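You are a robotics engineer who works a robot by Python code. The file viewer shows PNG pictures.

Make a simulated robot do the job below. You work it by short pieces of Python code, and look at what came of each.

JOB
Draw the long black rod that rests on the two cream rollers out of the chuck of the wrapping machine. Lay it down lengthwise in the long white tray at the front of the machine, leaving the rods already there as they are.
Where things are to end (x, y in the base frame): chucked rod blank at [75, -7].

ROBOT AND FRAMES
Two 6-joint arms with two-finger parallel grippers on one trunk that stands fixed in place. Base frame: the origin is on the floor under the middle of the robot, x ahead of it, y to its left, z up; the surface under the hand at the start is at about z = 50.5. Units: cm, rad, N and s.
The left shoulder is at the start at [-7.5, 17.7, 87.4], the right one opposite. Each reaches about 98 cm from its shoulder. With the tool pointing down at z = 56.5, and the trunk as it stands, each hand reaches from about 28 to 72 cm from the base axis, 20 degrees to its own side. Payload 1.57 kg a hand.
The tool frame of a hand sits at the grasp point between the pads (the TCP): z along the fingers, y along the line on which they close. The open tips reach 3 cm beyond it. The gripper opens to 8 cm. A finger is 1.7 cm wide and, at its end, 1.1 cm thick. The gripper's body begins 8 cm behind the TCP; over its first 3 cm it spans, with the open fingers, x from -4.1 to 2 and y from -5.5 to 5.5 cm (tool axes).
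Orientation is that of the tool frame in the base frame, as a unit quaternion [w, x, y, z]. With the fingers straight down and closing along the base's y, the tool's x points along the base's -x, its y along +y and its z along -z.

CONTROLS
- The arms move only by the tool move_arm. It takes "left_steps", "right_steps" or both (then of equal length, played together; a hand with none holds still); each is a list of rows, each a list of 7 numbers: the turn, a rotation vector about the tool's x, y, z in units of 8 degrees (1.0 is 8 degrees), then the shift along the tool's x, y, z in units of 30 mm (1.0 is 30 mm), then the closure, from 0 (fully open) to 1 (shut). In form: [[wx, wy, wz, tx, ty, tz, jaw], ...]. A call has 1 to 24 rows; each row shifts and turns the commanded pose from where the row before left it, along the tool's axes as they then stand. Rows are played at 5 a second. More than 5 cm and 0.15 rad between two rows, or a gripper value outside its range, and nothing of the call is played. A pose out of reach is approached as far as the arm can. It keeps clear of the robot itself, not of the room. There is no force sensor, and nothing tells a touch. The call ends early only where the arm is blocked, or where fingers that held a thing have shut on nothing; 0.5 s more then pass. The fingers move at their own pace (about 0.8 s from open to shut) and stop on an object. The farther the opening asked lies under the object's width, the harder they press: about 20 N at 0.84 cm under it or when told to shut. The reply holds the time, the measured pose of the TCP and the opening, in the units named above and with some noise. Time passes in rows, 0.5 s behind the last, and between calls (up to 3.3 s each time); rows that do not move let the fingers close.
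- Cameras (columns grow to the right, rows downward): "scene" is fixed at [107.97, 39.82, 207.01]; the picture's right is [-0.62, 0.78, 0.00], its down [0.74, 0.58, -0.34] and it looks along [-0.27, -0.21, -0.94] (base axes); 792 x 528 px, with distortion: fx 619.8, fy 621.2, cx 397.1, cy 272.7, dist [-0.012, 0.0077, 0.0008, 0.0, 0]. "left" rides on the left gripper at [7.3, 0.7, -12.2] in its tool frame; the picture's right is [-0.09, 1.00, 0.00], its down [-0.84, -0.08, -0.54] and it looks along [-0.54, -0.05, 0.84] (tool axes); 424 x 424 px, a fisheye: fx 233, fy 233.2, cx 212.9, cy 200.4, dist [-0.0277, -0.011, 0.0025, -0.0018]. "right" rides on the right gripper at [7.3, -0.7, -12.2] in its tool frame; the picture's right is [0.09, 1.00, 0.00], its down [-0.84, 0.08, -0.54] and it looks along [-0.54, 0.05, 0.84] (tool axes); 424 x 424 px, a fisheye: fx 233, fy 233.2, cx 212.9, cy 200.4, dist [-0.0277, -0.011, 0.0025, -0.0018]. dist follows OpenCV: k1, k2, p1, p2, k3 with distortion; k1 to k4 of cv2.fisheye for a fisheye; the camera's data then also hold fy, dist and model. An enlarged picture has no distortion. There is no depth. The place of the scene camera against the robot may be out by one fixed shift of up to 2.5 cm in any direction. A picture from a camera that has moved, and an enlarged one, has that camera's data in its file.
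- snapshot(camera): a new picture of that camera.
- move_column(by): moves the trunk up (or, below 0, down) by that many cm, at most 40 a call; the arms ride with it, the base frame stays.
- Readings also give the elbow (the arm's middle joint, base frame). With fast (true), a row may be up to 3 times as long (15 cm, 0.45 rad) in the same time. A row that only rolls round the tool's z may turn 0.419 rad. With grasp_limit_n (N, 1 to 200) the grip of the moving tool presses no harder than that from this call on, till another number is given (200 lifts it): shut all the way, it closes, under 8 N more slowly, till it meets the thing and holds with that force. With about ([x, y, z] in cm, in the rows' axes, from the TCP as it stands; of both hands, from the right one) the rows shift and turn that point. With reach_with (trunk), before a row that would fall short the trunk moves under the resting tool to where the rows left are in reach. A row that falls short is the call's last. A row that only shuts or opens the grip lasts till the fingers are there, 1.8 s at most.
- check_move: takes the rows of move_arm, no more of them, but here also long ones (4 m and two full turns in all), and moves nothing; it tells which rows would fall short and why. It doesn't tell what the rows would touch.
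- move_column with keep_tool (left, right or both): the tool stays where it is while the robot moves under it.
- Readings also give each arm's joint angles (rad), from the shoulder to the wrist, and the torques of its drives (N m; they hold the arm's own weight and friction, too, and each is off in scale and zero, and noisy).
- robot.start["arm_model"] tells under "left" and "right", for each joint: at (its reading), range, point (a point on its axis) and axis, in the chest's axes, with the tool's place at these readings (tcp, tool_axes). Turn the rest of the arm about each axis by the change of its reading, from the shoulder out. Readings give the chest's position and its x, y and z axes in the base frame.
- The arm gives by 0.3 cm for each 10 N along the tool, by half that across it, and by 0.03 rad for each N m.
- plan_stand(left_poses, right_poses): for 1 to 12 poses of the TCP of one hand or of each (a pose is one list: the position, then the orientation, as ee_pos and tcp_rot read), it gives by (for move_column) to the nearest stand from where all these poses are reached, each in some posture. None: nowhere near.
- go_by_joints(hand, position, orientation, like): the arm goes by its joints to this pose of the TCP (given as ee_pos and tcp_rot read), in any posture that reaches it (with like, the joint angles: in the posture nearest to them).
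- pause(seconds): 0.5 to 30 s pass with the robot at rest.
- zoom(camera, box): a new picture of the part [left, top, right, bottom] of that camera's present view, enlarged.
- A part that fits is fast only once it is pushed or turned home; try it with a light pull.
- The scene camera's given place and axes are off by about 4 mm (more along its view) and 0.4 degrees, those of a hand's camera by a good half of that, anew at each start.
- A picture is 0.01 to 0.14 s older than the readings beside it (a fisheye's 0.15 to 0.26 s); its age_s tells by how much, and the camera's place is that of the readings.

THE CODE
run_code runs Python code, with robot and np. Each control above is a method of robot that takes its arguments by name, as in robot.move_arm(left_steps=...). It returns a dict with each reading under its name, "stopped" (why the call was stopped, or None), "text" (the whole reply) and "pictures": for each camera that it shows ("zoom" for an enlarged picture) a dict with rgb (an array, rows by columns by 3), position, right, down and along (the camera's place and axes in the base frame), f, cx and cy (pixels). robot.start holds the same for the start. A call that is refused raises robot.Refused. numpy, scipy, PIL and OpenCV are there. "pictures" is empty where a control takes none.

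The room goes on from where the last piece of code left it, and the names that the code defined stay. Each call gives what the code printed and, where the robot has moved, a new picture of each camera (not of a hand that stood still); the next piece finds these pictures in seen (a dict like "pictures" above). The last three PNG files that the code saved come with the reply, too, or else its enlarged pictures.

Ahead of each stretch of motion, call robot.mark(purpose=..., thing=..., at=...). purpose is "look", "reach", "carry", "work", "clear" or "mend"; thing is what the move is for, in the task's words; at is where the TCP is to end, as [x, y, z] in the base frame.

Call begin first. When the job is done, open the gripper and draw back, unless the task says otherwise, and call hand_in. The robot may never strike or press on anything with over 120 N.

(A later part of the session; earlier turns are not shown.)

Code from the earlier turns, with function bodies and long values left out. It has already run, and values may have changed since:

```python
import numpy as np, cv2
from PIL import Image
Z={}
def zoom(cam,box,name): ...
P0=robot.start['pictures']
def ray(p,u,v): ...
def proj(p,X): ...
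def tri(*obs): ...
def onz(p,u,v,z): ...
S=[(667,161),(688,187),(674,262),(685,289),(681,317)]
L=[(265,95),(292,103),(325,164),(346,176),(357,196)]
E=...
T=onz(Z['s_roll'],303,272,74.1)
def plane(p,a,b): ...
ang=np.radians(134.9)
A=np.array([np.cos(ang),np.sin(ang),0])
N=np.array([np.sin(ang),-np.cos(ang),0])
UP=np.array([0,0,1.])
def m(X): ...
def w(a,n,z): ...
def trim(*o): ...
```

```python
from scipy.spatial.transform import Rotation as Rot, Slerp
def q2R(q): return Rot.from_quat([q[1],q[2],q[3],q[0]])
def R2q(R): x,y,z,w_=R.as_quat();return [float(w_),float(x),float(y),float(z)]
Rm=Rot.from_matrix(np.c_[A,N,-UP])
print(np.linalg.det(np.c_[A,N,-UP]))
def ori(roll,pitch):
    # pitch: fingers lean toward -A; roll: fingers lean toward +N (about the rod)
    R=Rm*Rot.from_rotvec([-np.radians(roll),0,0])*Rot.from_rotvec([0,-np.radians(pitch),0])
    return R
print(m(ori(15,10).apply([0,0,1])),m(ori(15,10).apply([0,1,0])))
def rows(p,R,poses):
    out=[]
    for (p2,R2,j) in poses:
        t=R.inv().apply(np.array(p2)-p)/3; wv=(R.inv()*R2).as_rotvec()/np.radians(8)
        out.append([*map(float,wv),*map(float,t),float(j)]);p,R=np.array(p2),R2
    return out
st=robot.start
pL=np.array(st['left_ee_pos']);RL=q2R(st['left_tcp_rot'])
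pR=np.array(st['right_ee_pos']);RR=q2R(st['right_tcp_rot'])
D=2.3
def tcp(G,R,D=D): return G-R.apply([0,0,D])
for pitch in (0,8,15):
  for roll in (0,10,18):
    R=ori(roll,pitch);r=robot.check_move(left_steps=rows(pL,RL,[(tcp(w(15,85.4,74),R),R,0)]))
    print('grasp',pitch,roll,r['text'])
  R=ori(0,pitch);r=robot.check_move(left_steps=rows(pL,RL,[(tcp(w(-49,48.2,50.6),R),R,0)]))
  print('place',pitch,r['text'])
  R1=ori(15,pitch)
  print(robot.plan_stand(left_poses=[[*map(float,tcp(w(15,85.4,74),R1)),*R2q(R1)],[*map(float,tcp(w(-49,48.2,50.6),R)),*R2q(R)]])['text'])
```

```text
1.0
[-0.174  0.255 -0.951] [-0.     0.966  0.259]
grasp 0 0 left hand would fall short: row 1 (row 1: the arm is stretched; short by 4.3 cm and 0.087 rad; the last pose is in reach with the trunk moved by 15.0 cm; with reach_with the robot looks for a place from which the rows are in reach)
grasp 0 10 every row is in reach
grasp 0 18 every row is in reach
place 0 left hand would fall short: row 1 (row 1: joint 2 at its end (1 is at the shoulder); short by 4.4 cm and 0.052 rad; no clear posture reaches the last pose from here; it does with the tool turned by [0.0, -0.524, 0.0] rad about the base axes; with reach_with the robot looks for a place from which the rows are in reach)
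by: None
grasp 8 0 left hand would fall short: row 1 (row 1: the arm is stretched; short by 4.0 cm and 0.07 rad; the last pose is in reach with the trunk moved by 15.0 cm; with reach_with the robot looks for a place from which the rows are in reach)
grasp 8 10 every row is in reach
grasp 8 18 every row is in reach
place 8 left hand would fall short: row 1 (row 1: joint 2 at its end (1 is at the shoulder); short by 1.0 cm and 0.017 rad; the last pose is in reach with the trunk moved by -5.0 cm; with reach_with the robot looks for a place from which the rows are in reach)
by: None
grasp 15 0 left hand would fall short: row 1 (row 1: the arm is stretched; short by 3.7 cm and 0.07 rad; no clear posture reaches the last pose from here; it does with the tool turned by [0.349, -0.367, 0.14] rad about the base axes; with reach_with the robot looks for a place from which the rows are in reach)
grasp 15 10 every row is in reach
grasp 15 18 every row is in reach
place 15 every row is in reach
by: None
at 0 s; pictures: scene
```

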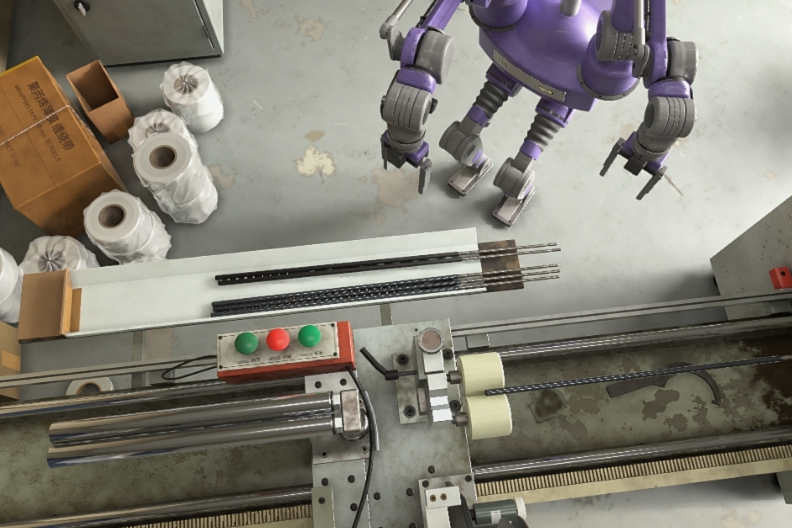

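```python
def chk(G,roll,pitch):
    R=ori(roll,pitch);t=robot.check_move(left_steps=rows(pL,RL,[(tcp(w(*G),R),R,0)]))['text'];return t[:130]
for pitch in (12,15,18,22):
    for a in (-49,-52,-55):
        print('place',pitch,a,chk((a,48.2,50.2),0,pitch))
for roll in (12,16,20,25):
    for G in [(15,85.4,80),(3,85.4,74),(3,85.4,81),(18,75,92)]:
        print(roll,G,chk(G,roll,17))
```

```text
place 12 -49 every row is in reach
place 12 -52 left hand would fall short: row 1 (row 1: joint 2 at its end (1 is at the shoulder); short by 2.8 cm and 0.035 rad; no clear postu
place 12 -55 left hand would fall short: row 1 (row 1: joint 2 at its end (1 is at the shoulder); short by 5.7 cm and 0.052 rad; no clear postu
place 15 -49 every row is in reach
place 15 -52 left hand would fall short: row 1 (row 1: joint 2 at its end (1 is at the shoulder); short by 1.7 cm and 0.017 rad; the last pose 
place 15 -55 left hand would fall short: row 1 (row 1: joint 2 at its end (1 is at the shoulder); short by 4.8 cm and 0.052 rad; no clear postu
place 18 -49 every row is in reach
place 18 -52 left hand would fall short: row 1 (row 1: joint 2 at its end (1 is at the shoulder); short by 0.6 cm and 0.0 rad; the last pose is
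place 18 -55 left hand would fall short: row 1 (row 1: joint 2 at its end (1 is at the shoulder); short by 3.6 cm and 0.035 rad; no clear postu
place 22 -49 every row is in reach
place 22 -52 every row is in reach
place 22 -55 left hand would fall short: row 1 (row 1: joint 2 at its end (1 is at the shoulder); short by 2.2 cm and 0.017 rad; no clear postu
12 (15, 85.4, 80) every row is in reach
12 (3, 85.4, 74) every row is in reach
12 (3, 85.4, 81) left hand would fall short: row 1 (row 1: the arm is stretched; short by 0.5 cm and 0.017 rad; the last pose is in reach with the 
12 (18, 75, 92) every row is in reach
16 (15, 85.4, 80) every row is in reach
16 (3, 85.4, 74) every row is in reach
16 (3, 85.4, 81) every row is in reach
16 (18, 75, 92) every row is in reach
20 (15, 85.4, 80) every row is in reach
20 (3, 85.4, 74) every row is in reach
20 (3, 85.4, 81) every row is in reach
20 (18, 75, 92) every row is in reach
25 (15, 85.4, 80) every row is in reach
25 (3, 85.4, 74) every row is in reach
25 (3, 85.4, 81) every row is in reach
25 (18, 75, 92) every row is in reach
at 0 s; pictures: scene
```

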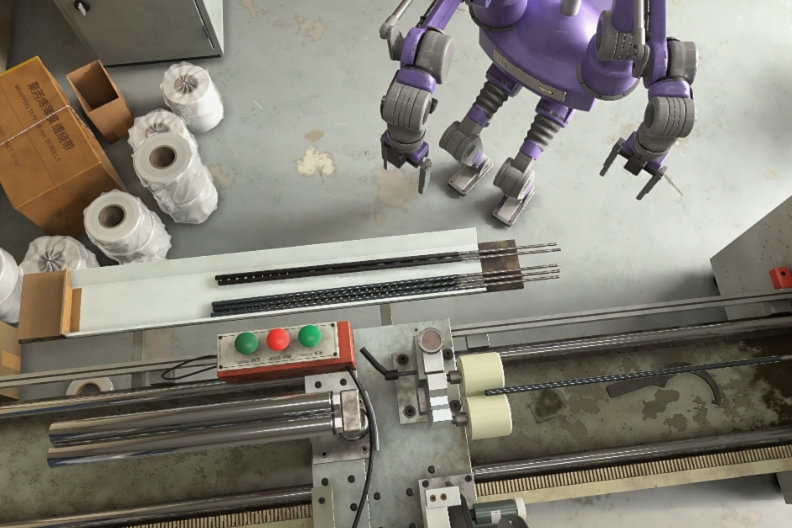

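```python
zoom('left',[95,150,185,240],'l_f1')
zoom('left',[245,140,335,230],'l_f2')
zoom('scene',[370,125,450,205],'s_rhand')
```

```text
l_f1 {'position': array([ 20.49,  38.75, 102.82]), 'right': array([ 0.091,  0.996, -0.001]), 'down': array([ 0.837, -0.076,  0.542]), 'along': array([ 0.539, -0.05 , -0.841]), 'f': 941.7, 'cx': 537.3, 'cy': 237.0, 'age_s': 0.184, 'rgb': (424, 424, 3)}
l_f2 {'position': array([ 20.49,  38.75, 102.82]), 'right': array([ 0.091,  0.996, -0.001]), 'down': array([ 0.837, -0.076,  0.542]), 'along': array([ 0.539, -0.05 , -0.841]), 'f': 915.9, 'cx': -127.5, 'cy': 282.8, 'age_s': 0.184, 'rgb': (424, 424, 3)}
s_rhand {'position': array([107.97,  39.82, 207.01]), 'right': array([-0.621,  0.784,  0.   ]), 'down': array([ 0.736,  0.583, -0.344]), 'along': array([-0.27 , -0.213, -0.939]), 'f': 4057.2, 'cx': 311.4, 'cy': 965.9, 'age_s': 0.112, 'rgb': (524, 792, 3)}
at 0 s; pictures: l_f1.png, l_f2.png, s_rhand.png
```

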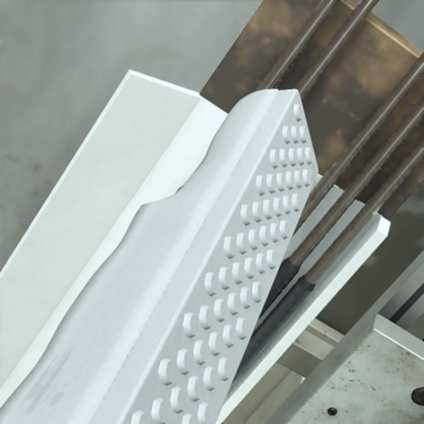

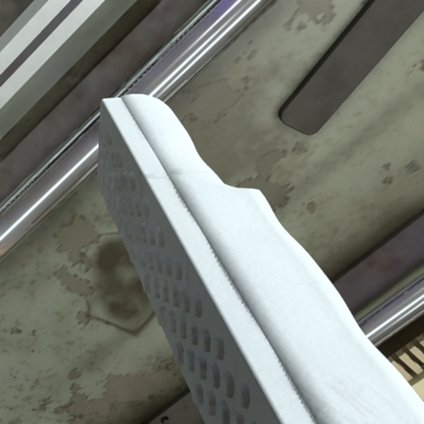

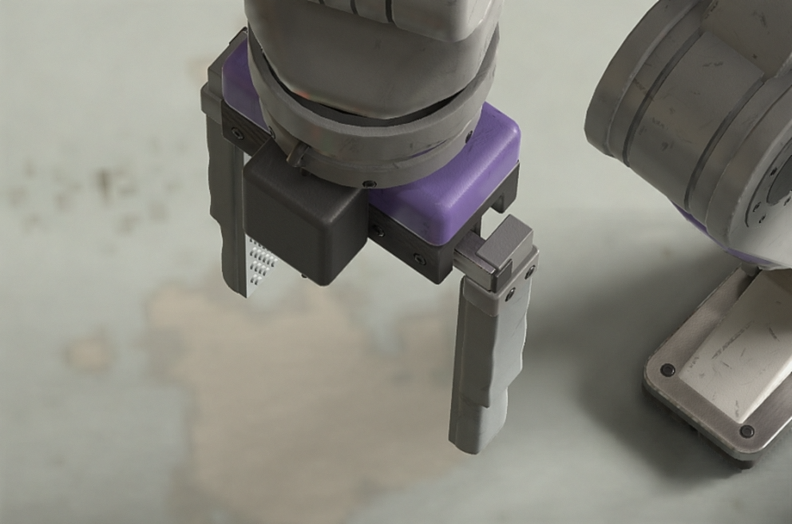

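```python
def onplane(p,u,v,P,n):
    o,d=ray(p,u,v);return o+d*((P-o)@n)/(d@n)
for nm,y,pts in [('l_f1',-4,[(298,89),(319,176)]),('l_f2',4,[(102,98),(98,175)])]:
    for q in pts:
        X=onplane(Z[nm],*q,pL+RL.apply([0,y,0]),RL.apply([0,1,0]));print(nm,RL.inv().apply(X-pL))
def camtool(p,pp,R): return {k:(R.inv().apply(p[k]-pp) if k=='position' else R.inv().apply(p[k])) for k in ('position','right','down','along')}
CL=camtool(P0['left'],pL,RL);CR=camtool(P0['right'],pR,RR);print(CL)
def cam(C,pp,R):
    d=dict(P0['left']);d.update({k:(pp+R.apply(C[k]) if k=='position' else R.apply(C[k])) for k in C});return d
Rg=ori(17,16);pg=tcp(w(15.5,85.4,74),Rg)
for (a,n,z,roll,yaw) in [(14,62,90,17,0),(16,66,90,17,0),(18,68,90,20,0),(18,68,90,20,-10),(20,70,90,20,0),(20,66,92,25,0)]:
    R=Rot.from_rotvec(A*np.radians(-roll))*Rot.from_rotvec([0,0,np.radians(yaw)])*RL
    c=cam(CL,w(a,n,z),R)
    out=[]
    for aa in (55,66):
        X=w(aa,85.4,74)-c['position'];out.append((round(X@c['right']/(X@c['along']),2),round(X@c['down']/(X@c['along']),2)))
    print((a,n,z,roll,yaw),m(R.apply([0,0,1])),out,proj(c,w(60,85.4,74)),proj(c,w(-30,85.4,74)))
for pr in ([50,-28,94],[45,-30,92],[40,-32,92]):
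    c=cam(CR,np.array(pr,float),RR);print(pr,[proj(c,w(a,48.2,50.6)) for a in (2,-49,-91)])
```

```text
l_f1 [ 1.032 -4.     2.594]
l_f1 [-0.621 -4.     2.555]
l_f2 [0.884 4.    2.977]
l_f2 [-0.614  4.     3.022]
{'position': array([  7.109,   0.614, -12.04 ]), 'right': array([-0.093,  0.996,  0.001]), 'down': array([-0.837, -0.078, -0.542]), 'along': array([-0.539, -0.051,  0.841])}
(14, 62, 90, 17, 0) [-0.     0.292 -0.956] [(np.float64(1.84), np.float64(-1.36)), (np.float64(2.75), np.float64(-2.14))] [425.086  39.817] [158.333 295.634]
(16, 66, 90, 17, 0) [-0.     0.292 -0.956] [(np.float64(1.77), np.float64(-1.46)), (np.float64(2.74), np.float64(-2.35))] [417.134  28.355] [141.842 296.021]
(18, 68, 90, 20, 0) [-0.     0.342 -0.94 ] [(np.float64(1.61), np.float64(-1.49)), (np.float64(2.54), np.float64(-2.4))] [406.22   19.228] [129.051 293.907]
(18, 68, 90, 20, -10) [-0.     0.342 -0.94 ] [(np.float64(1.63), np.float64(-2.0)), (np.float64(2.79), np.float64(-3.53))] [384.709 -13.927] [159.496 302.885]
(20, 70, 90, 20, 0) [-0.     0.342 -0.94 ] [(np.float64(1.5), np.float64(-1.49)), (np.float64(2.43), np.float64(-2.42))] [399.505  14.615] [119.657 295.49 ]
(20, 66, 92, 25, 0) [ 0.     0.423 -0.906] [(np.float64(1.29), np.float64(-1.32)), (np.float64(1.97), np.float64(-2.01))] [389.603  19.144] [126.307 285.191]
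[50, -28, 94] [array([415.859,  94.572]), array([302.979, 177.614]), array([192.523, 248.312])]
[45, -30, 92] [array([420.247, 111.737]), array([306.582, 196.833]), array([197.468, 262.958])]
[40, -32, 92] [array([420.111, 127.048]), array([307.493, 211.36 ]), array([202.388, 272.41 ])]
at 0 s; pictures: none, as the robot has not moved
```

```python
cmd={'left':[pL.copy(),RL,0.0],'right':[pR.copy(),RR,0.0]}
def ease(n):
    v=np.minimum(np.minimum(np.arange(1,n+1),np.arange(n,0,-1))/2.5,1.0);return np.cumsum(v)/v.sum()
def seg(p,R,j,p2,R2,j2,n):
    sl=Slerp([0,1],Rot.concatenate([R,R2]));return [(p+(np.array(p2)-p)*s,sl(min(s,1.0)),j+(j2-j)*s) for s in ease(n)]
def mk(left=None,right=None):
    kw={}
    for h,ps in (('left',left),('right',right)):
        if ps:
            rr=rows(cmd[h][0],cmd[h][1],ps);kw[h+'_steps']=rr;a=np.array(rr)
            assert np.linalg.norm(a[:,:3],axis=1).max()*np.radians(8)<0.15 and np.linalg.norm(a[:,3:6],axis=1).max()*3<5,(h,a)
    return kw
def go(left=None,right=None,**k):
    kw=mk(left,right)
    t=robot.check_move(**kw)['text']
    assert 'fall short' not in t,t
    r=robot.move_arm(**kw,**k)
    for h,ps in (('left',left),('right',right)):
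        if ps: cmd[h]=[np.array(ps[-1][0]),ps[-1][1],ps[-1][2]]
    print(r['text'],'stopped:',r['stopped'])
    print('left err',m(np.array(r['left_ee_pos'])-cmd['left'][0]),np.degrees(m((q2R(r['left_tcp_rot'])*cmd['left'][1].inv()).as_rotvec())))
    return r
ROLL,PITCH=19,16
Rg=ori(ROLL,PITCH);pg=tcp(w(15.5,85.4,74),Rg)
R1=Rot.from_rotvec(A*np.radians(-ROLL))*RL
robot.mark(purpose='reach',thing='long black rod on the cream rollers',at=[float(x) for x in pg])
r1=go(left=seg(*cmd['left'],w(20,69,91),R1,0,11),right=seg(*cmd['right'],[43,-30,92],RR,0,11))
P1=r1['pictures']
zoom('left',[340,0,424,200],'l1_chuck')
```

```text
time_s: 2.7
left_ee_pos: [34.81, 62.67, 90.72]
left_tcp_rot: [0.119, 0.001, 0.986, 0.116]
left_finger_gap: 7.99
left_joint angles: [0.901, 0.278, 0.0, 1.637, 0.206, 1.119, -0.927]
left_joint torques: [1.98, -17.9, 0.0, -9.42, -0.05, -0.35, -0.01]
left_elbow: [4.96, 25.18, 118.33]
right_ee_pos: [43.11, -29.99, 91.81]
right_tcp_rot: [0.0, -0.001, 1.0, 0.001]
right_finger_gap: 8.02
right_joint angles: [0.272, 0.131, 0.0, 1.513, 0.056, 1.381, -0.279]
right_joint torques: [-0.69, -11.92, -2.31, -9.09, -0.5, -0.15, -0.01]
right_elbow: [3.27, -19.06, 120.01]
left joints allow a turn about the tool's z of: [2.094, -3.84]
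right joints allow a turn about the tool's z of: [3.142, -2.618]
trunk travel left (down, up): [-15.5, 17.2]
chest position: [-10.41, -0.05, 87.95]
chest axes: [[0.9806, 0.0, -0.196], [0.0, 1.0, 0.0001], [0.196, -0.0001, 0.9806]] stopped: None
left err [-0.18  -0.106 -0.28 ] [-0.133 -0.151 -0.256]
l1_chuck {'position': array([ 25.03,  60.64, 100.53]), 'right': array([0.065, 0.966, 0.25 ]), 'down': array([ 0.688, -0.224,  0.69 ]), 'along': array([ 0.723,  0.127, -0.679]), 'f': 197.9, 'cx': -0.6, 'cy': 424.1, 'age_s': 0.185, 'rgb': (424, 424, 3)}
at 3 s; pictures: scene, right, left, l1_chuck.png
```

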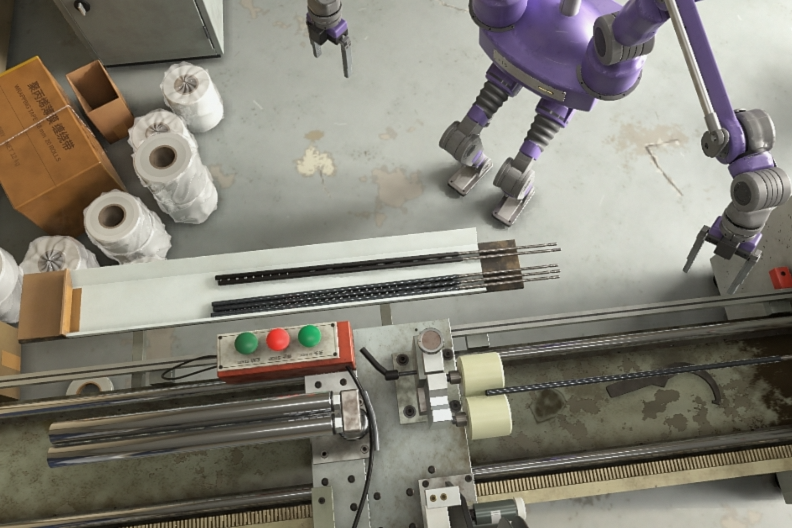

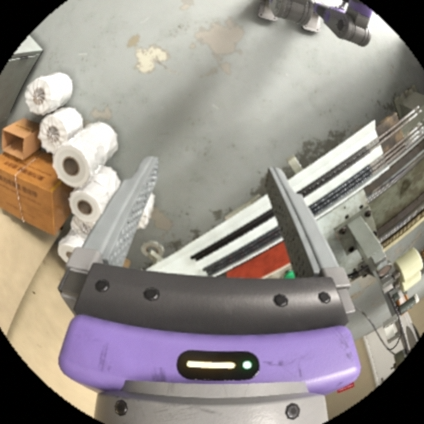

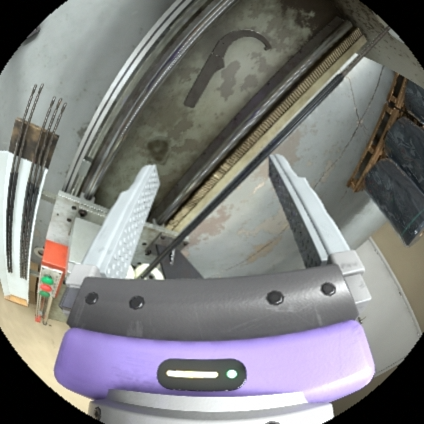

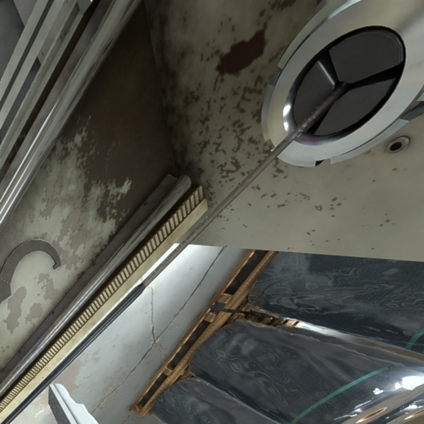

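```python
def online(p,u,v,P,d):
    o,e=ray(p,u,v);M=np.c_[e,-d];s=np.linalg.lstsq(M,P-o,rcond=None)[0];X=o+e*s[0];return m(X),np.linalg.norm(X-(P+d*s[1]))
print('mouth',online(Z['l1_chuck'],343,87,T,A),'junction',online(Z['l1_chuck'],143,285,T,A))
zoom('left',[120,230,190,300],'l1_roll')
zoom('left',[300,45,370,115],'l1_junc')
zoom('left',[190,140,280,230],'l1_mid')
```

```text
mouth (array([58.897, 85.075, 73.798]), np.float64(0.44650254430591857)) junction (array([38.814, 85.011, 73.741]), np.float64(0.5324232476860651))
l1_roll {'position': array([ 25.03,  60.64, 100.53]), 'right': array([0.065, 0.966, 0.25 ]), 'down': array([ 0.688, -0.224,  0.69 ]), 'along': array([ 0.723,  0.127, -0.679]), 'f': 1169.3, 'cx': 537.4, 'cy': -149.9, 'age_s': 0.185, 'rgb': (424, 424, 3)}
l1_junc {'position': array([ 25.03,  60.64, 100.53]), 'right': array([0.065, 0.966, 0.25 ]), 'down': array([ 0.688, -0.224,  0.69 ]), 'along': array([ 0.723,  0.127, -0.679]), 'f': 649.7, 'cx': -271.0, 'cy': 687.9, 'age_s': 0.185, 'rgb': (424, 424, 3)}
l1_mid {'position': array([ 25.03,  60.64, 100.53]), 'right': array([0.065, 0.966, 0.25 ]), 'down': array([ 0.688, -0.224,  0.69 ]), 'along': array([ 0.723,  0.127, -0.679]), 'f': 1044.7, 'cx': 105.2, 'cy': 286.4, 'age_s': 0.185, 'rgb': (424, 424, 3)}
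at 3 s; pictures: l1_roll.png, l1_junc.png, l1_mid.png
```

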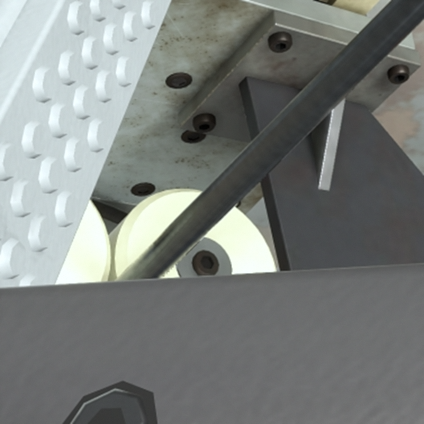

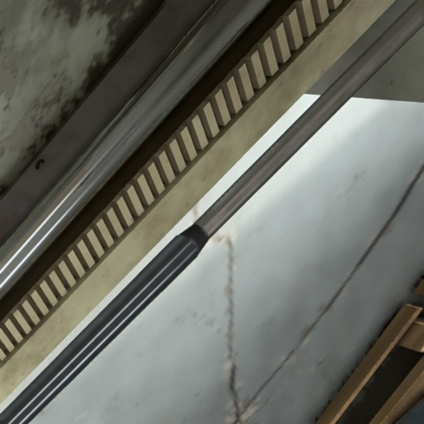

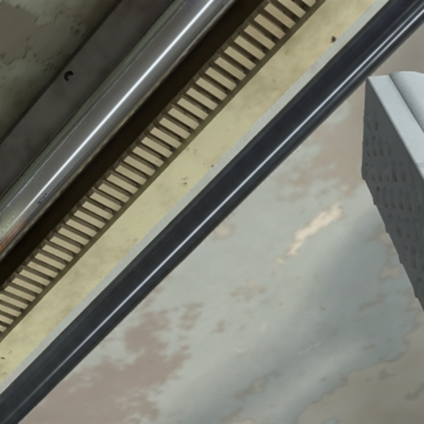

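```python
zoom('right',[360,240,424,304],'r1_bracket')
zoom('right',[170,215,240,285],'r1_ends')
zoom('right',[350,100,424,180],'r1_trayend')
```

```text
r1_bracket {'position': array([ 35.78, -30.59, 104.2 ]), 'right': array([-0.093,  0.996,  0.001]), 'down': array([0.837, 0.078, 0.542]), 'along': array([ 0.539,  0.051, -0.841]), 'f': 510.7, 'cx': -385.6, 'cy': -38.5, 'age_s': 0.202, 'rgb': (424, 424, 3)}
r1_ends {'position': array([ 35.78, -30.59, 104.2 ]), 'right': array([-0.093,  0.996,  0.001]), 'down': array([0.837, 0.078, 0.542]), 'along': array([ 0.539,  0.051, -0.841]), 'f': 1311.0, 'cx': 259.8, 'cy': -82.6, 'age_s': 0.202, 'rgb': (424, 424, 3)}
r1_trayend {'position': array([ 35.78, -30.59, 104.2 ]), 'right': array([-0.093,  0.996,  0.001]), 'down': array([0.837, 0.078, 0.542]), 'along': array([ 0.539,  0.051, -0.841]), 'f': 477.0, 'cx': -324.1, 'cy': 413.6, 'age_s': 0.202, 'rgb': (424, 424, 3)}
at 3 s; pictures: r1_bracket.png, r1_ends.png, r1_trayend.png
```

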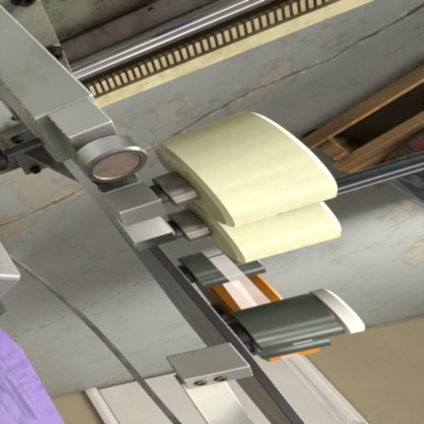

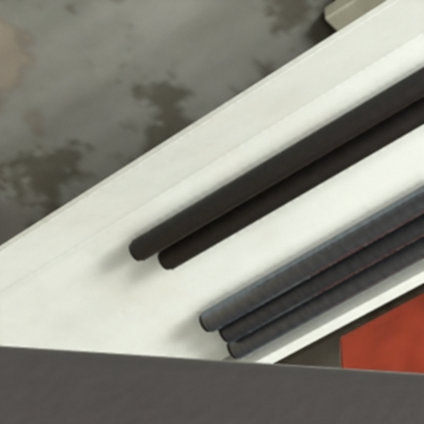

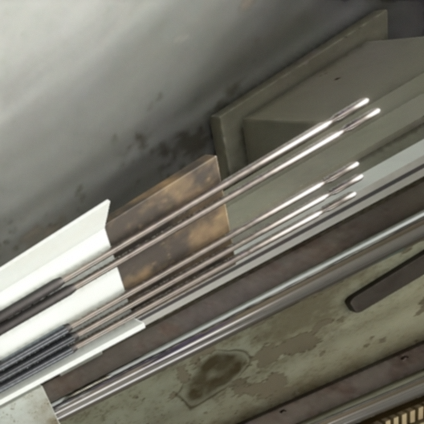

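```python
for a,b in [((285,211),(103,193)),((374,203),(141,181)),((382,276),(163,201)),((297,285),(122,212)),((309,384),(123,228)),((396,375),(160,216)),((403,427),(172,229)),((315,436),(135,241)),((305,47),(117,165))]:
    print(a,trim((Z['s_bracket'],*a),(Z['r1_bracket'],*b)))
for z in (70,71,72,73,74):
    print(z,[m(onz(Z['s_bracket'],*q,z)) for q in [(382,276),(383,314),(387,353),(396,375)]])
for a,b in zip(E,[(136,251),(165,260),(206,322),(225,336),(233,350)]):
    print('tray end',trim((Z['s_traymid'],*a),(Z['r1_ends'],*b)))
for a,b,c in zip(S,L,[(368,100),(380,110),(358,163),(363,177),(356,194)]):
    print('shank',trim((Z['l_trayend'],*b),(Z['r1_trayend'],*c)),trim((Z['s_trayend'],*a),(Z['r1_trayend'],*c)))
print('junc',trim((Z['s_junc'],710,245),(Z['l1_junc'],201,232)))
o,d1=ray(Z['s_tip'],140,288);_,d2=ray(Z['s_junc'],710,245);n=np.cross(d1,d2);n/=np.linalg.norm(n);c=n@o
for p,pts in [(Z['l1_mid'],[(5,417),(410,8)]),(Z['l1_roll'],[(150,265),(400,15)])]:
    for q in pts:
        oo,dd=ray(p,*q);print(m(oo+dd*(c-n@oo)/(n@dd)))
Image.fromarray(Z['r1_bracket']['rgb'][120:280,70:230]).resize((960,960),Image.LANCZOS).save('b.png')
zoom('left',[0,75,90,165],'l1_tray')
```

```text
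(285, 211) (array([-38.427,  79.348,  70.2  ]), [0.07, 0.07])
(374, 203) (array([-34.481,  79.483,  70.25 ]), [0.15, 0.15])
(382, 276) (array([-34.199,  82.968,  71.19 ]), [0.34, 0.34])
(297, 285) (array([-38.096,  82.911,  70.99 ]), [0.35, 0.35])
(309, 384) (array([-38.385,  87.395,  70.69 ]), [0.08, 0.08])
(396, 375) (array([-34.467,  87.445,  70.66 ]), [0.01, 0.01])
(403, 427) (array([-34.336,  89.82 ,  71.26 ]), [0.22, 0.22])
(315, 436) (array([-38.268,  89.77 ,  71.33 ]), [0.29, 0.29])
(305, 47) (array([-36.538,  72.012,  71.51 ]), [0.11, 0.11])
70 [array([-34.417,  82.823,  70.   ]), array([-34.618,  84.555,  70.   ]), array([-34.687,  86.333,  70.   ]), array([-34.419,  87.364,  70.   ])]
71 [array([-34.516,  82.981,  71.   ]), array([-34.716,  84.701,  71.   ]), array([-34.784,  86.466,  71.   ]), array([-34.518,  87.49 ,  71.   ])]
72 [array([-34.616,  83.14 ,  72.   ]), array([-34.813,  84.848,  72.   ]), array([-34.881,  86.599,  72.   ]), array([-34.617,  87.615,  72.   ])]
73 [array([-34.715,  83.299,  73.   ]), array([-34.911,  84.994,  73.   ]), array([-34.978,  86.733,  73.   ]), array([-34.716,  87.741,  73.   ])]
74 [array([-34.814,  83.458,  74.   ]), array([-35.009,  85.14 ,  74.   ]), array([-35.076,  86.866,  74.   ]), array([-34.816,  87.867,  74.   ])]
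tray end (array([-89.875,  43.722,  50.4  ]), [0.47, 0.47])
tray end (array([-89.024,  45.332,  50.45 ]), [0.47, 0.47])
tray end (array([-90.796,  51.035,  50.38 ]), [0.5, 0.5])
tray end (array([-90.468,  52.562,  50.6  ]), [0.41, 0.41])
tray end (array([-91.109,  54.012,  50.43 ]), [0.46, 0.46])
shank (array([ 2.976, 44.26 , 51.24 ]), [0.09, 0.09]) (array([ 2.842, 44.423, 51.16 ]), [0.14, 0.14])
shank (array([ 3.771, 45.97 , 51.28 ]), [0.06, 0.06]) (array([ 3.701, 46.139, 51.16 ]), [0.14, 0.14])
shank (array([ 2.054, 50.314, 51.22 ]), [0.04, 0.04]) (array([ 2.033, 50.505, 51.05 ]), [0.14, 0.14])
shank (array([ 2.339, 52.067, 51.29 ]), [0.11, 0.11]) (array([ 2.241, 52.251, 51.22 ]), [0.12, 0.12])
shank (array([ 1.755, 53.631, 51.27 ]), [0.1, 0.1]) (array([ 1.699, 53.843, 51.15 ]), [0.12, 0.12])
junc (array([39.082, 85.336, 73.54 ]), [0.15, 0.15])
[ 0.911 85.386 73.756]
[23.172 85.343 73.524]
[-19.5    85.371  73.598]
[-0.576 85.356 73.541]
l1_tray {'position': array([ 25.03,  60.64, 100.53]), 'right': array([0.065, 0.966, 0.25 ]), 'down': array([ 0.688, -0.224,  0.69 ]), 'along': array([ 0.723,  0.127, -0.679]), 'f': 360.9, 'cx': 638.5, 'cy': 430.6, 'age_s': 0.185, 'rgb': (424, 424, 3)}
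at 3 s; pictures: b.png, l1_tray.png
```

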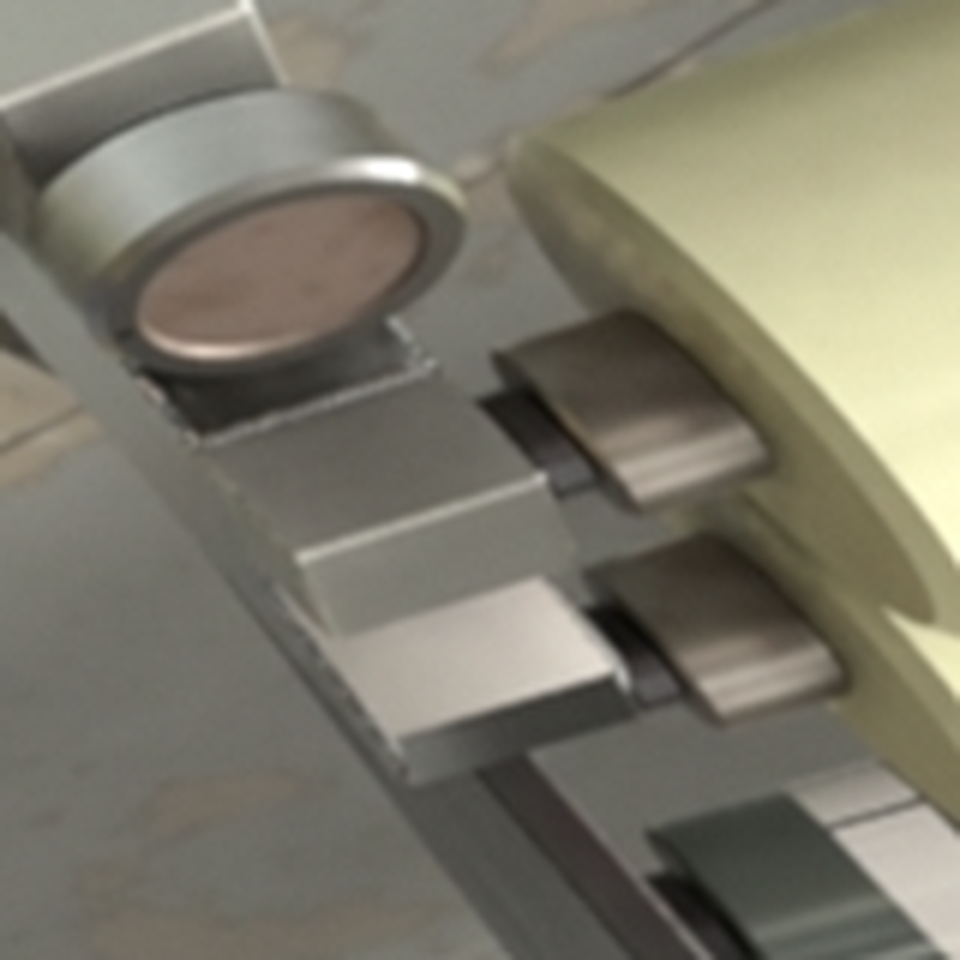

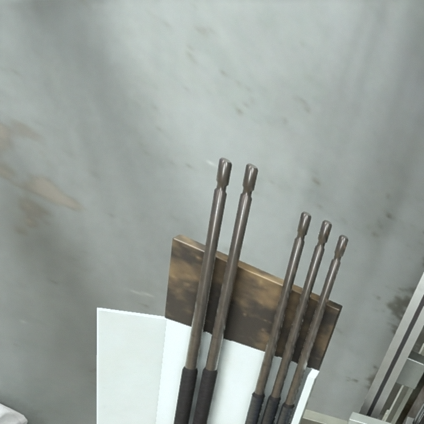

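```python
ROLL,PITCH=18,17
Rg=ori(ROLL,PITCH);G=w(13.7,85.35,73.6);pg=tcp(G,Rg,2.35)
robot.mark(purpose='reach',thing='long black rod on the cream rollers',at=[float(x) for x in pg])
r2=go(left=seg(*cmd['left'],pg-Rg.apply([0,0,2.5]),Rg,0.6,10))
P2=r2['pictures']
zoom('left',[160,110,270,220],'l2_f')
u,v=proj(P0['scene'],G);zoom('scene',[int(u-50),int(v-55),int(u+50),int(v+33)],'s2_f')
zoom('left',[140,0,280,140],'l2_top')
```

```text
time_s: 5.5
left_ee_pos: [49.04, 69.73, 77.92]
left_tcp_rot: [0.195, 0.396, 0.893, 0.085]
left_finger_gap: 3.1
left_joint angles: [0.867, 0.899, 0.0, 1.628, 0.506, 1.183, -1.803]
left_joint torques: [2.8, -25.9, 0.51, -10.47, 0.23, -0.2, 0.09]
left_elbow: [13.77, 38.11, 105.01]
right_ee_pos: [43.14, -29.95, 91.81]
right_tcp_rot: [0.0, -0.001, 1.0, 0.0]
right_finger_gap: 8.02
right_joint angles: [0.271, 0.131, 0.0, 1.513, 0.054, 1.381, -0.278]
right_joint torques: [0.08, -11.89, -2.15, -9.43, -0.42, -0.18, -0.01]
right_elbow: [3.27, -19.06, 120.01]
left joints allow a turn about the tool's z of: [1.222, -4.712]
trunk travel left (down, up): [-15.5, 17.2]
chest position: [-10.4, -0.04, 87.95]
chest axes: [[0.9806, 0.0, -0.1961], [0.0, 1.0, 0.0], [0.1961, 0.0, 0.9806]] stopped: None
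left err [-0.341  0.041 -0.091] [ 0.158 -0.166 -0.068]
l2_f {'position': array([40.04, 75.6 , 87.  ]), 'right': array([0.726, 0.601, 0.333]), 'down': array([ 0.233, -0.671,  0.704]), 'along': array([ 0.647, -0.434, -0.627]), 'f': 829.2, 'cx': 203.4, 'cy': 350.4, 'age_s': 0.181, 'rgb': (424, 424, 3)}
s2_f {'position': array([107.97,  39.82, 207.01]), 'right': array([-0.621,  0.784,  0.   ]), 'down': array([ 0.736,  0.583, -0.344]), 'along': array([-0.27 , -0.213, -0.939]), 'f': 3689.0, 'cx': -1226.1, 'cy': -257.2, 'age_s': 0.109, 'rgb': (524, 792, 3)}
l2_top {'position': array([40.04, 75.6 , 87.  ]), 'right': array([0.726, 0.601, 0.333]), 'down': array([ 0.233, -0.671,  0.704]), 'along': array([ 0.647, -0.434, -0.627]), 'f': 409.1, 'cx': 220.4, 'cy': 532.5, 'age_s': 0.181, 'rgb': (424, 424, 3)}
at 5 s; pictures: scene, left, l2_f.png, s2_f.png, l2_top.png
```

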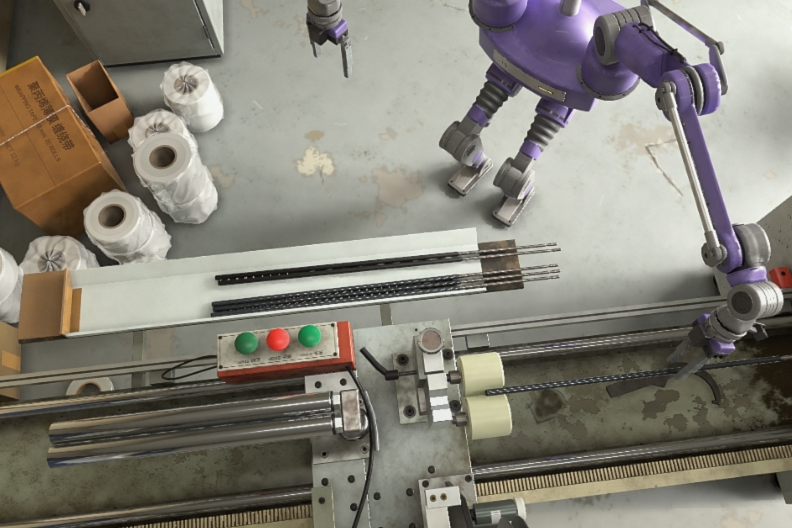

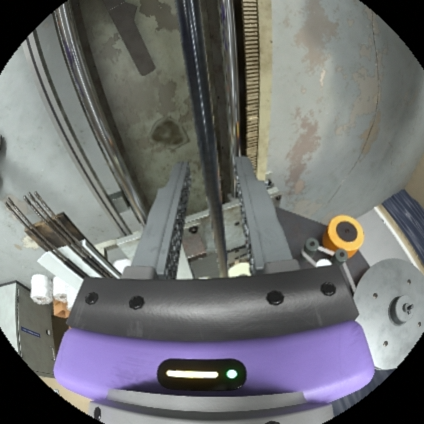

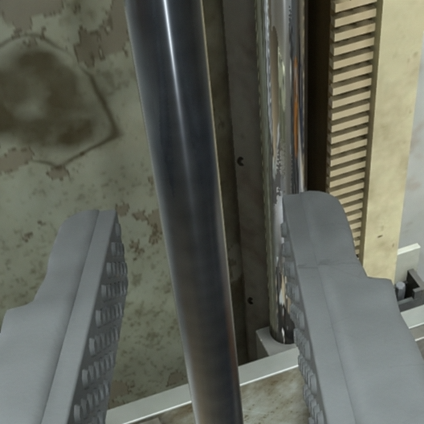

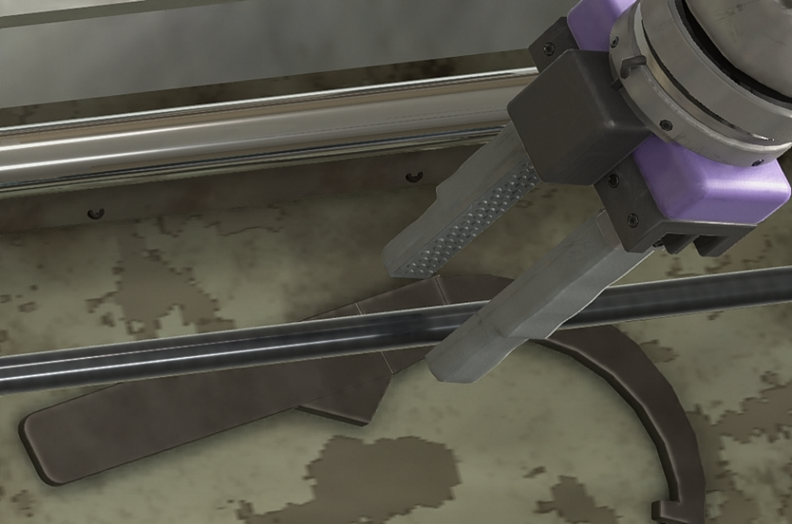

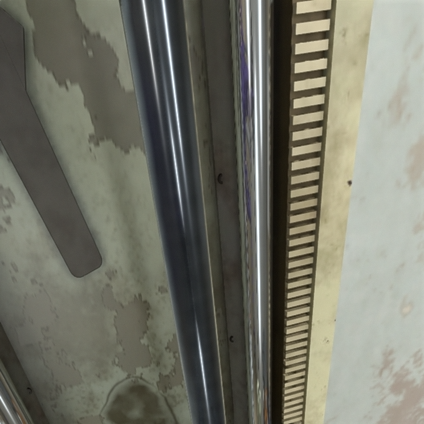

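```python
from scipy.optimize import least_squares
p2=np.array(r2['left_ee_pos']);R2=q2R(r2['left_tcp_rot'])
print(camtool(Z['l2_f'],p2,R2))
for y,q in [(-1.55,(116,210)),(1.55,(282,195))]:
    X=onplane(Z['l2_f'],*q,p2+R2.apply([0.85,0,0]),R2.apply([1,0,0]));print('on x=.85',R2.inv().apply(X-p2))
    X=onplane(Z['l2_f'],*q,p2+R2.apply([0,0,3]),R2.apply([0,0,1]));print('on z=3',R2.inv().apply(X-p2))
for nm,q in [('l_f1',(298,89)),('l_f2',(102,98))]:
    X=onplane(Z[nm],*q,pL+RL.apply([0,0,2.8]),RL.apply([0,0,1]));print('open z=2.8',RL.inv().apply(X-pL))
# rod edges
g=Z['l2_f']['rgb'].astype(float)
for v in (10,60,120,400):
    d=np.abs(np.diff(g[v-2:v+3].mean(0),axis=0)).sum(1)
    idx=[i for i in range(110,260) if d[i]>12 and d[i]>=d[i-1] and d[i]>=d[i+1]];print(v,[(i+.5,int(d[i])) for i in idx])
g=Z['s2_f']['rgb'].astype(float)
for u in (20,100,200,680,760):
    d=np.abs(np.diff(g[:,u-1:u+2].mean(1),axis=0)).sum(1)
    idx=[i for i in range(255,410) if d[i]>14 and d[i]>=d[i-1] and d[i]>=d[i+1]];print(u,[(i+.5,int(d[i])) for i in idx])
for x in (-.85,.85):
    for y in (-1.55,1.55): print((x,y),proj(Z['s2_f'],p2+R2.apply([x,y,3])))
Image.fromarray(Z['s2_f']['rgb'][200:420,330:580]).resize((1000,880),Image.LANCZOS).save('b.png')
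```

```text
{'position': array([  7.287,   0.655, -12.015]), 'right': array([-0.091,  0.996, -0.003]), 'down': array([-0.837, -0.078, -0.542]), 'along': array([-0.54 , -0.047,  0.841])}
on x=.85 [ 0.85  -1.648  3.448]
on z=3 [ 1.037 -1.581  3.   ]
on x=.85 [0.85  1.673 3.477]
on z=3 [1.048 1.642 3.   ]
open z=2.8 [ 0.947 -4.065  2.8  ]
open z=2.8 [0.957 3.96  2.8  ]
10 [(110.5, 14), (124.5, 35), (127.5, 21), (135.5, 13), (164.5, 220), (166.5, 184), (172.5, 15), (197.5, 12), (200.5, 82), (202.5, 122), (220.5, 12), (222.5, 40), (254.5, 26), (256.5, 37)]
60 [(133.5, 34), (135.5, 36), (171.5, 187), (173.5, 185), (202.5, 13), (205.5, 82), (207.5, 131), (224.5, 15), (226.5, 34), (256.5, 48)]
120 [(114.5, 25), (119.5, 17), (142.5, 21), (145.5, 30), (158.5, 16), (178.5, 44), (182.5, 39), (208.5, 17), (211.5, 89), (213.5, 119), (219.5, 13), (231.5, 40)]
400 [(111.5, 18), (113.5, 28), (121.5, 12), (130.5, 13), (138.5, 16), (140.5, 14), (184.5, 12), (186.5, 19), (190.5, 61), (193.5, 34), (233.5, 15), (234.5, 15), (237.5, 14), (240.5, 104), (247.5, 15), (249.5, 12)]
20 [(294.5, 28), (297.5, 31), (304.5, 35), (311.5, 36), (353.5, 144), (355.5, 151), (364.5, 221), (366.5, 193), (375.5, 304), (377.5, 295), (391.5, 56)]
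100 [(297.5, 54), (303.5, 44), (314.5, 15), (316.5, 17), (325.5, 14), (344.5, 95), (346.5, 138), (354.5, 184), (356.5, 196), (366.5, 250), (368.5, 251), (382.5, 63), (384.5, 76), (388.5, 47), (390.5, 39)]
200 [(283.5, 19), (290.5, 22), (292.5, 24), (317.5, 25), (324.5, 15), (330.5, 14), (332.5, 122), (334.5, 132), (343.5, 94), (345.5, 83), (354.5, 285), (356.5, 279), (369.5, 49), (372.5, 69)]
680 [(267.5, 34), (270.5, 35), (273.5, 55), (277.5, 191), (279.5, 162), (301.5, 19), (312.5, 77), (315.5, 42), (403.5, 29)]
760 [(255.5, 24), (258.5, 26), (261.5, 16), (268.5, 137), (270.5, 135), (303.5, 74), (305.5, 42), (374.5, 29), (390.5, 22), (392.5, 27), (397.5, 28), (400.5, 20)]
(-0.85, -1.55) [382.077 267.612]
(-0.85, 1.55) [414.639 343.113]
(0.85, -1.55) [421.432 269.522]
(0.85, 1.55) [454.447 344.787]
at 5 s; pictures: b.png
```

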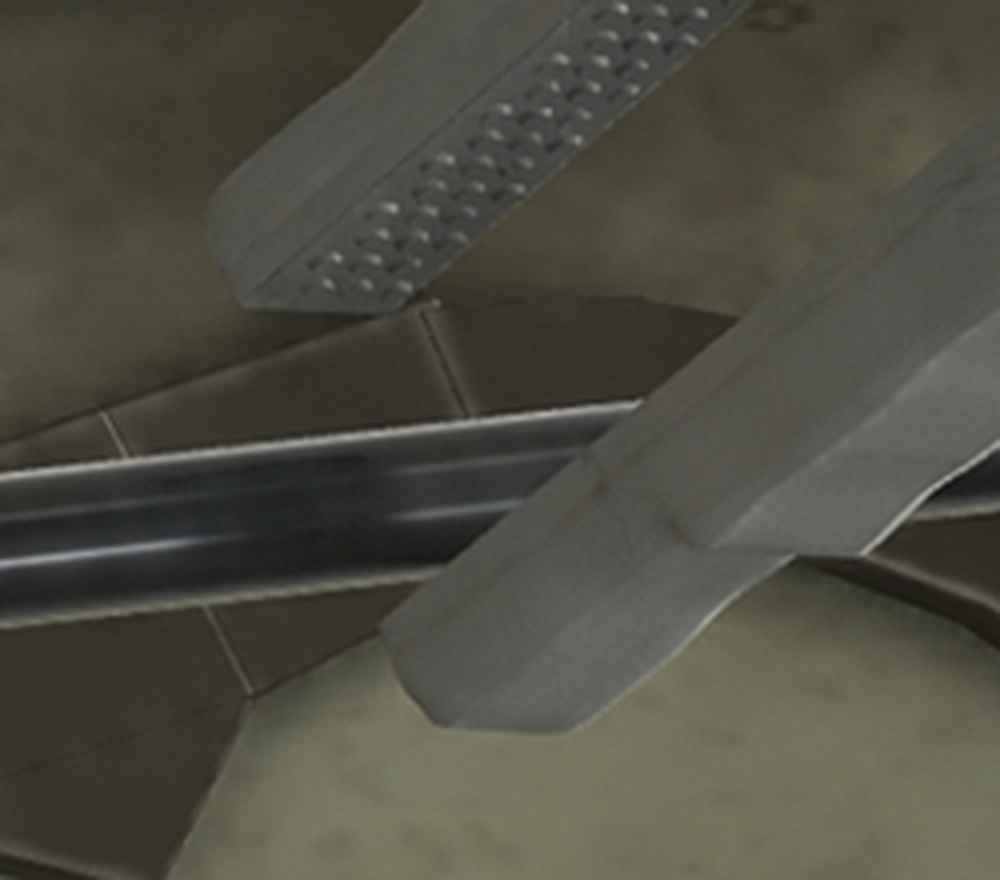

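```python
off=np.array([9.2,10.8])
n1,c1=plane(Z['s2_f'],np.array([100,364.8])-off,np.array([760,286.8])-off)
n2,c2=plane(Z['l2_f'],(163.7,10),(215.5,400))
for a in (5,13.7,20):
    X=np.linalg.solve(np.array([n1,n2,A]),[c1,c2,a]);print('two planes',m(X),R2.inv().apply(X-p2))
# diameter by scene
for u,va,vb in [(100,345.3,384.2),(200,333,372),(680,278,314.5),(760,269,305)]:
    Xa=onz(Z['s2_f'],u,va,73.6);Xb=onz(Z['s2_f'],u,vb,73.6);o=Z['s2_f']['position']
    da=m(Xa-o)[1:];db=m(Xb-o)[1:];an=abs(np.arctan2(da[0],-da[1])-np.arctan2(db[0],-db[1]));print(m(Xa)[0],'dia',an*np.linalg.norm((da+db)/2))
for v,ua,ub in [(10,125,202.3),(60,133.3,207.3),(120,143,213.2),(400,190.3,240.6)]:
    o,da=ray(Z['l2_f'],ua,v);_,db=ray(Z['l2_f'],ub,v);ma=m(da);mb=m(db)
    an=abs(np.arctan2(ma[1],-ma[2])-np.arctan2(mb[1],-mb[2]));dm=(ma+mb)/2;dm/=np.linalg.norm(dm[1:])
    a=m(o)[0]+dm[0]*14;dia=1.4-0.2*(a+26.9)/66
    print(v,dia,m(o)+dm*dia/2/np.sin(an/2))
for nm,pts in [('l1_mid',[(5,417),(410,8)]),('l_rod',[(80,299),(423,107)])]:
    n3,c3=plane(Z[nm],*pts);print(nm,m(np.linalg.solve(np.array([n3,n2,A]),[c3,c2,13.7])))
```

```text
two planes [ 5.    85.021 74.058] [-8.159 -0.169  6.711]
two planes [13.7   84.996 74.038] [ 0.157 -0.201  4.153]
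two planes [20.    84.978 74.023] [ 6.178 -0.224  2.3  ]
2.7725776698648468 dia 1.3721192879790245
6.49362633696408 dia 1.3772763956929543
24.431445661764453 dia 1.2958660041292385
27.43734444920863 dia 1.2792278328696705
10 1.263795651360348 [18.485 84.929 74.242]
60 1.266731056155486 [17.603 84.92  74.289]
120 1.2706711036035672 [16.448 84.898 74.378]
400 1.298771603762726 [ 7.928 84.909 74.458]
l1_mid [13.7   85.001 74.015]
l_rod [13.7   85.087 73.673]
at 5 s; pictures: none, as the robot has not moved
```

```python
tgt=cmd['left'][0]+Rg.apply([0.15,-0.2,1.82])
robot.mark(purpose='reach',thing='long black rod on the cream rollers',at=[float(x) for x in tgt])
r3=go(left=seg(*cmd['left'],tgt,Rg,0.72,3))
p3=np.array(r3['left_ee_pos']);R3=q2R(r3['left_tcp_rot'])
print('rod in tool',R3.inv().apply(w(13.7,85.0,74.03)-p3))
zoom('left',[160,110,270,220],'l3_f')
zoom('scene',[int(u0) for u0 in (proj(P0['scene'],G)[0]-50,proj(P0['scene'],G)[1]-55,proj(P0['scene'],G)[0]+50,proj(P0['scene'],G)[1]+33)],'s3_f')
```

```text
time_s: 6.5
left_ee_pos: [49.38, 69.86, 76.27]
left_tcp_rot: [0.195, 0.396, 0.893, 0.085]
left_finger_gap: 2.32
left_joint angles: [0.857, 0.927, 0.0, 1.656, 0.503, 1.178, -1.794]
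left_joint torques: [3.08, -26.17, 0.02, -9.43, 0.23, -0.11, -0.04]
left_elbow: [14.18, 38.64, 104.03]
right_ee_pos: [43.14, -29.96, 91.8]
right_tcp_rot: [0.0, 0.0, 1.0, 0.0]
right_finger_gap: 8.02
right_joint angles: [0.271, 0.131, 0.0, 1.513, 0.054, 1.381, -0.278]
right_joint torques: [-0.19, -12.22, -2.52, -8.97, -0.36, -0.24, -0.12]
right_elbow: [3.27, -19.06, 120.01]
left joints allow a turn about the tool's z of: [1.222, -4.712]
trunk travel left (down, up): [-15.5, 17.2]
chest position: [-10.4, -0.05, 87.95]
chest axes: [[0.9806, 0.0, -0.1962], [0.0, 1.0, 0.0001], [0.1962, -0.0001, 0.9806]] stopped: None
left err [-0.101  0.012  0.018] [ 0.158 -0.166 -0.068]
rod in tool [-0.193 -0.01   2.519]
l3_f {'position': array([40.41, 75.51, 85.25]), 'right': array([0.727, 0.602, 0.331]), 'down': array([ 0.234, -0.67 ,  0.704]), 'along': array([ 0.646, -0.434, -0.628]), 'f': 829.2, 'cx': 203.4, 'cy': 350.4, 'age_s': 0.181, 'rgb': (424, 424, 3)}
s3_f {'position': array([107.97,  39.82, 207.01]), 'right': array([-0.621,  0.784,  0.   ]), 'down': array([ 0.736,  0.583, -0.344]), 'along': array([-0.27 , -0.213, -0.939]), 'f': 3689.0, 'cx': -1226.1, 'cy': -257.2, 'age_s': 0.11, 'rgb': (524, 792, 3)}
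at 6 s; pictures: scene, left, l3_f.png, s3_f.png
```

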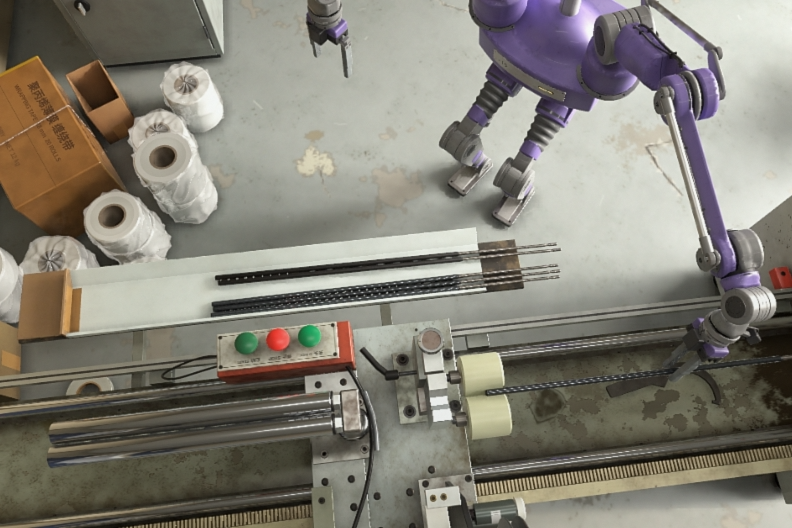

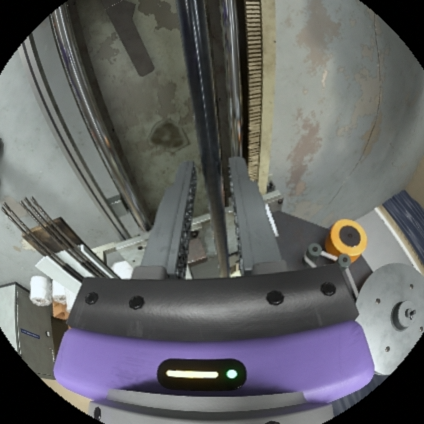

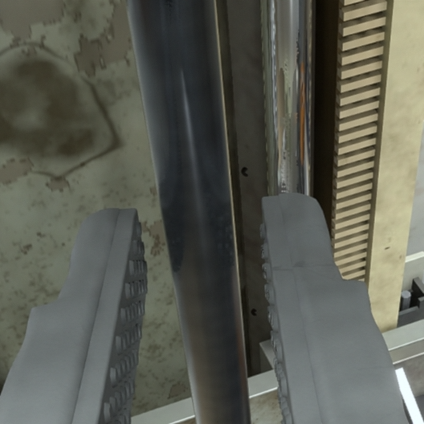

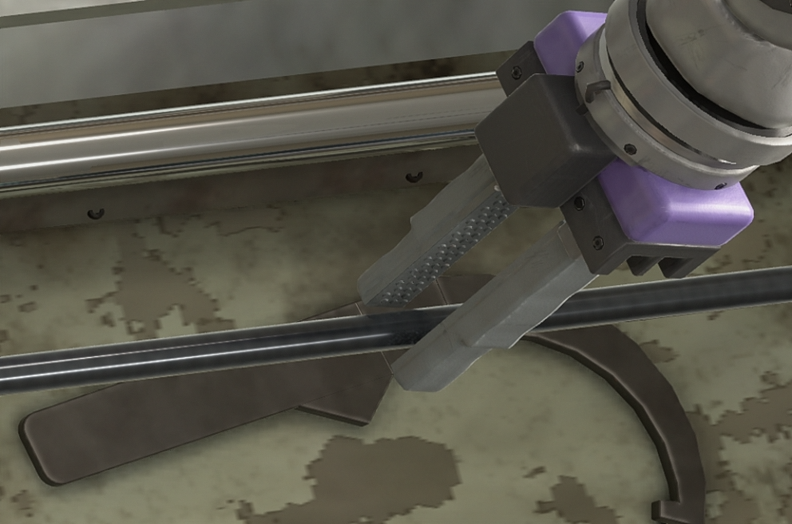

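```python
tgt=cmd['left'][0]+Rg.apply([0,-0.04,0.17])
robot.mark(purpose='work',thing='long black rod, drawn out of the chuck',at=[float(x) for x in tgt-10*A])
ps=[(tgt,Rg,0.76),(tgt,Rg,1.0),(tgt,Rg,1.0)]+seg(tgt,Rg,1.0,tgt-3*A,Rg,1.0,6)
r4=go(left=ps)
zoom('left',[160,110,270,220],'l4_f')
zoom('scene',[470,365,558,415],'s4_tip')
zoom('scene',[704,335,792,385],'s4_junc')
```

```text
time_s: 8.7
left_ee_pos: [51.55, 67.83, 75.98]
left_tcp_rot: [0.193, 0.396, 0.894, 0.086]
left_finger_gap: 1.29
left_joint angles: [0.815, 0.92, 0.0, 1.649, 0.483, 1.159, -1.751]
left_joint torques: [1.1, -25.89, -0.15, -10.12, 1.0, -0.32, -0.07]
left_elbow: [14.73, 37.65, 103.91]
right_ee_pos: [43.13, -29.94, 91.81]
right_tcp_rot: [0.0, -0.001, 1.0, 0.0]
right_finger_gap: 8.02
right_joint angles: [0.271, 0.131, 0.0, 1.513, 0.054, 1.381, -0.278]
right_joint torques: [-0.17, -12.23, -2.99, -8.49, -0.34, -0.26, -0.05]
right_elbow: [3.27, -19.06, 120.01]
left joints allow a turn about the tool's z of: [1.222, -4.712]
trunk travel left (down, up): [-15.5, 17.2]
chest position: [-10.41, -0.03, 87.95]
chest axes: [[0.9806, 0.0, -0.196], [0.0, 1.0, -0.0001], [0.196, 0.0001, 0.9806]] stopped: None
left err [-0.021  0.104 -0.105] [0.157 0.092 0.02 ]
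l4_f {'position': array([42.48, 73.53, 85.2 ]), 'right': array([0.727, 0.602, 0.33 ]), 'down': array([ 0.236, -0.67 ,  0.703]), 'along': array([ 0.644, -0.434, -0.63 ]), 'f': 829.2, 'cx': 203.4, 'cy': 350.4, 'age_s': 0.166, 'rgb': (424, 424, 3)}
s4_tip {'position': array([107.97,  39.82, 207.01]), 'right': array([-0.621,  0.784,  0.   ]), 'down': array([ 0.736,  0.583, -0.344]), 'along': array([-0.27 , -0.213, -0.939]), 'f': 5573.2, 'cx': -656.1, 'cy': -791.0, 'age_s': 0.128, 'rgb': (524, 792, 3)}
s4_junc {'position': array([107.97,  39.82, 207.01]), 'right': array([-0.621,  0.784,  0.   ]), 'down': array([ 0.736,  0.583, -0.344]), 'along': array([-0.27 , -0.213, -0.939]), 'f': 5541.5, 'cx': -2751.0, 'cy': -517.9, 'age_s': 0.128, 'rgb': (524, 792, 3)}
at 9 s; pictures: scene, left, l4_f.png, s4_tip.png, s4_junc.png
```

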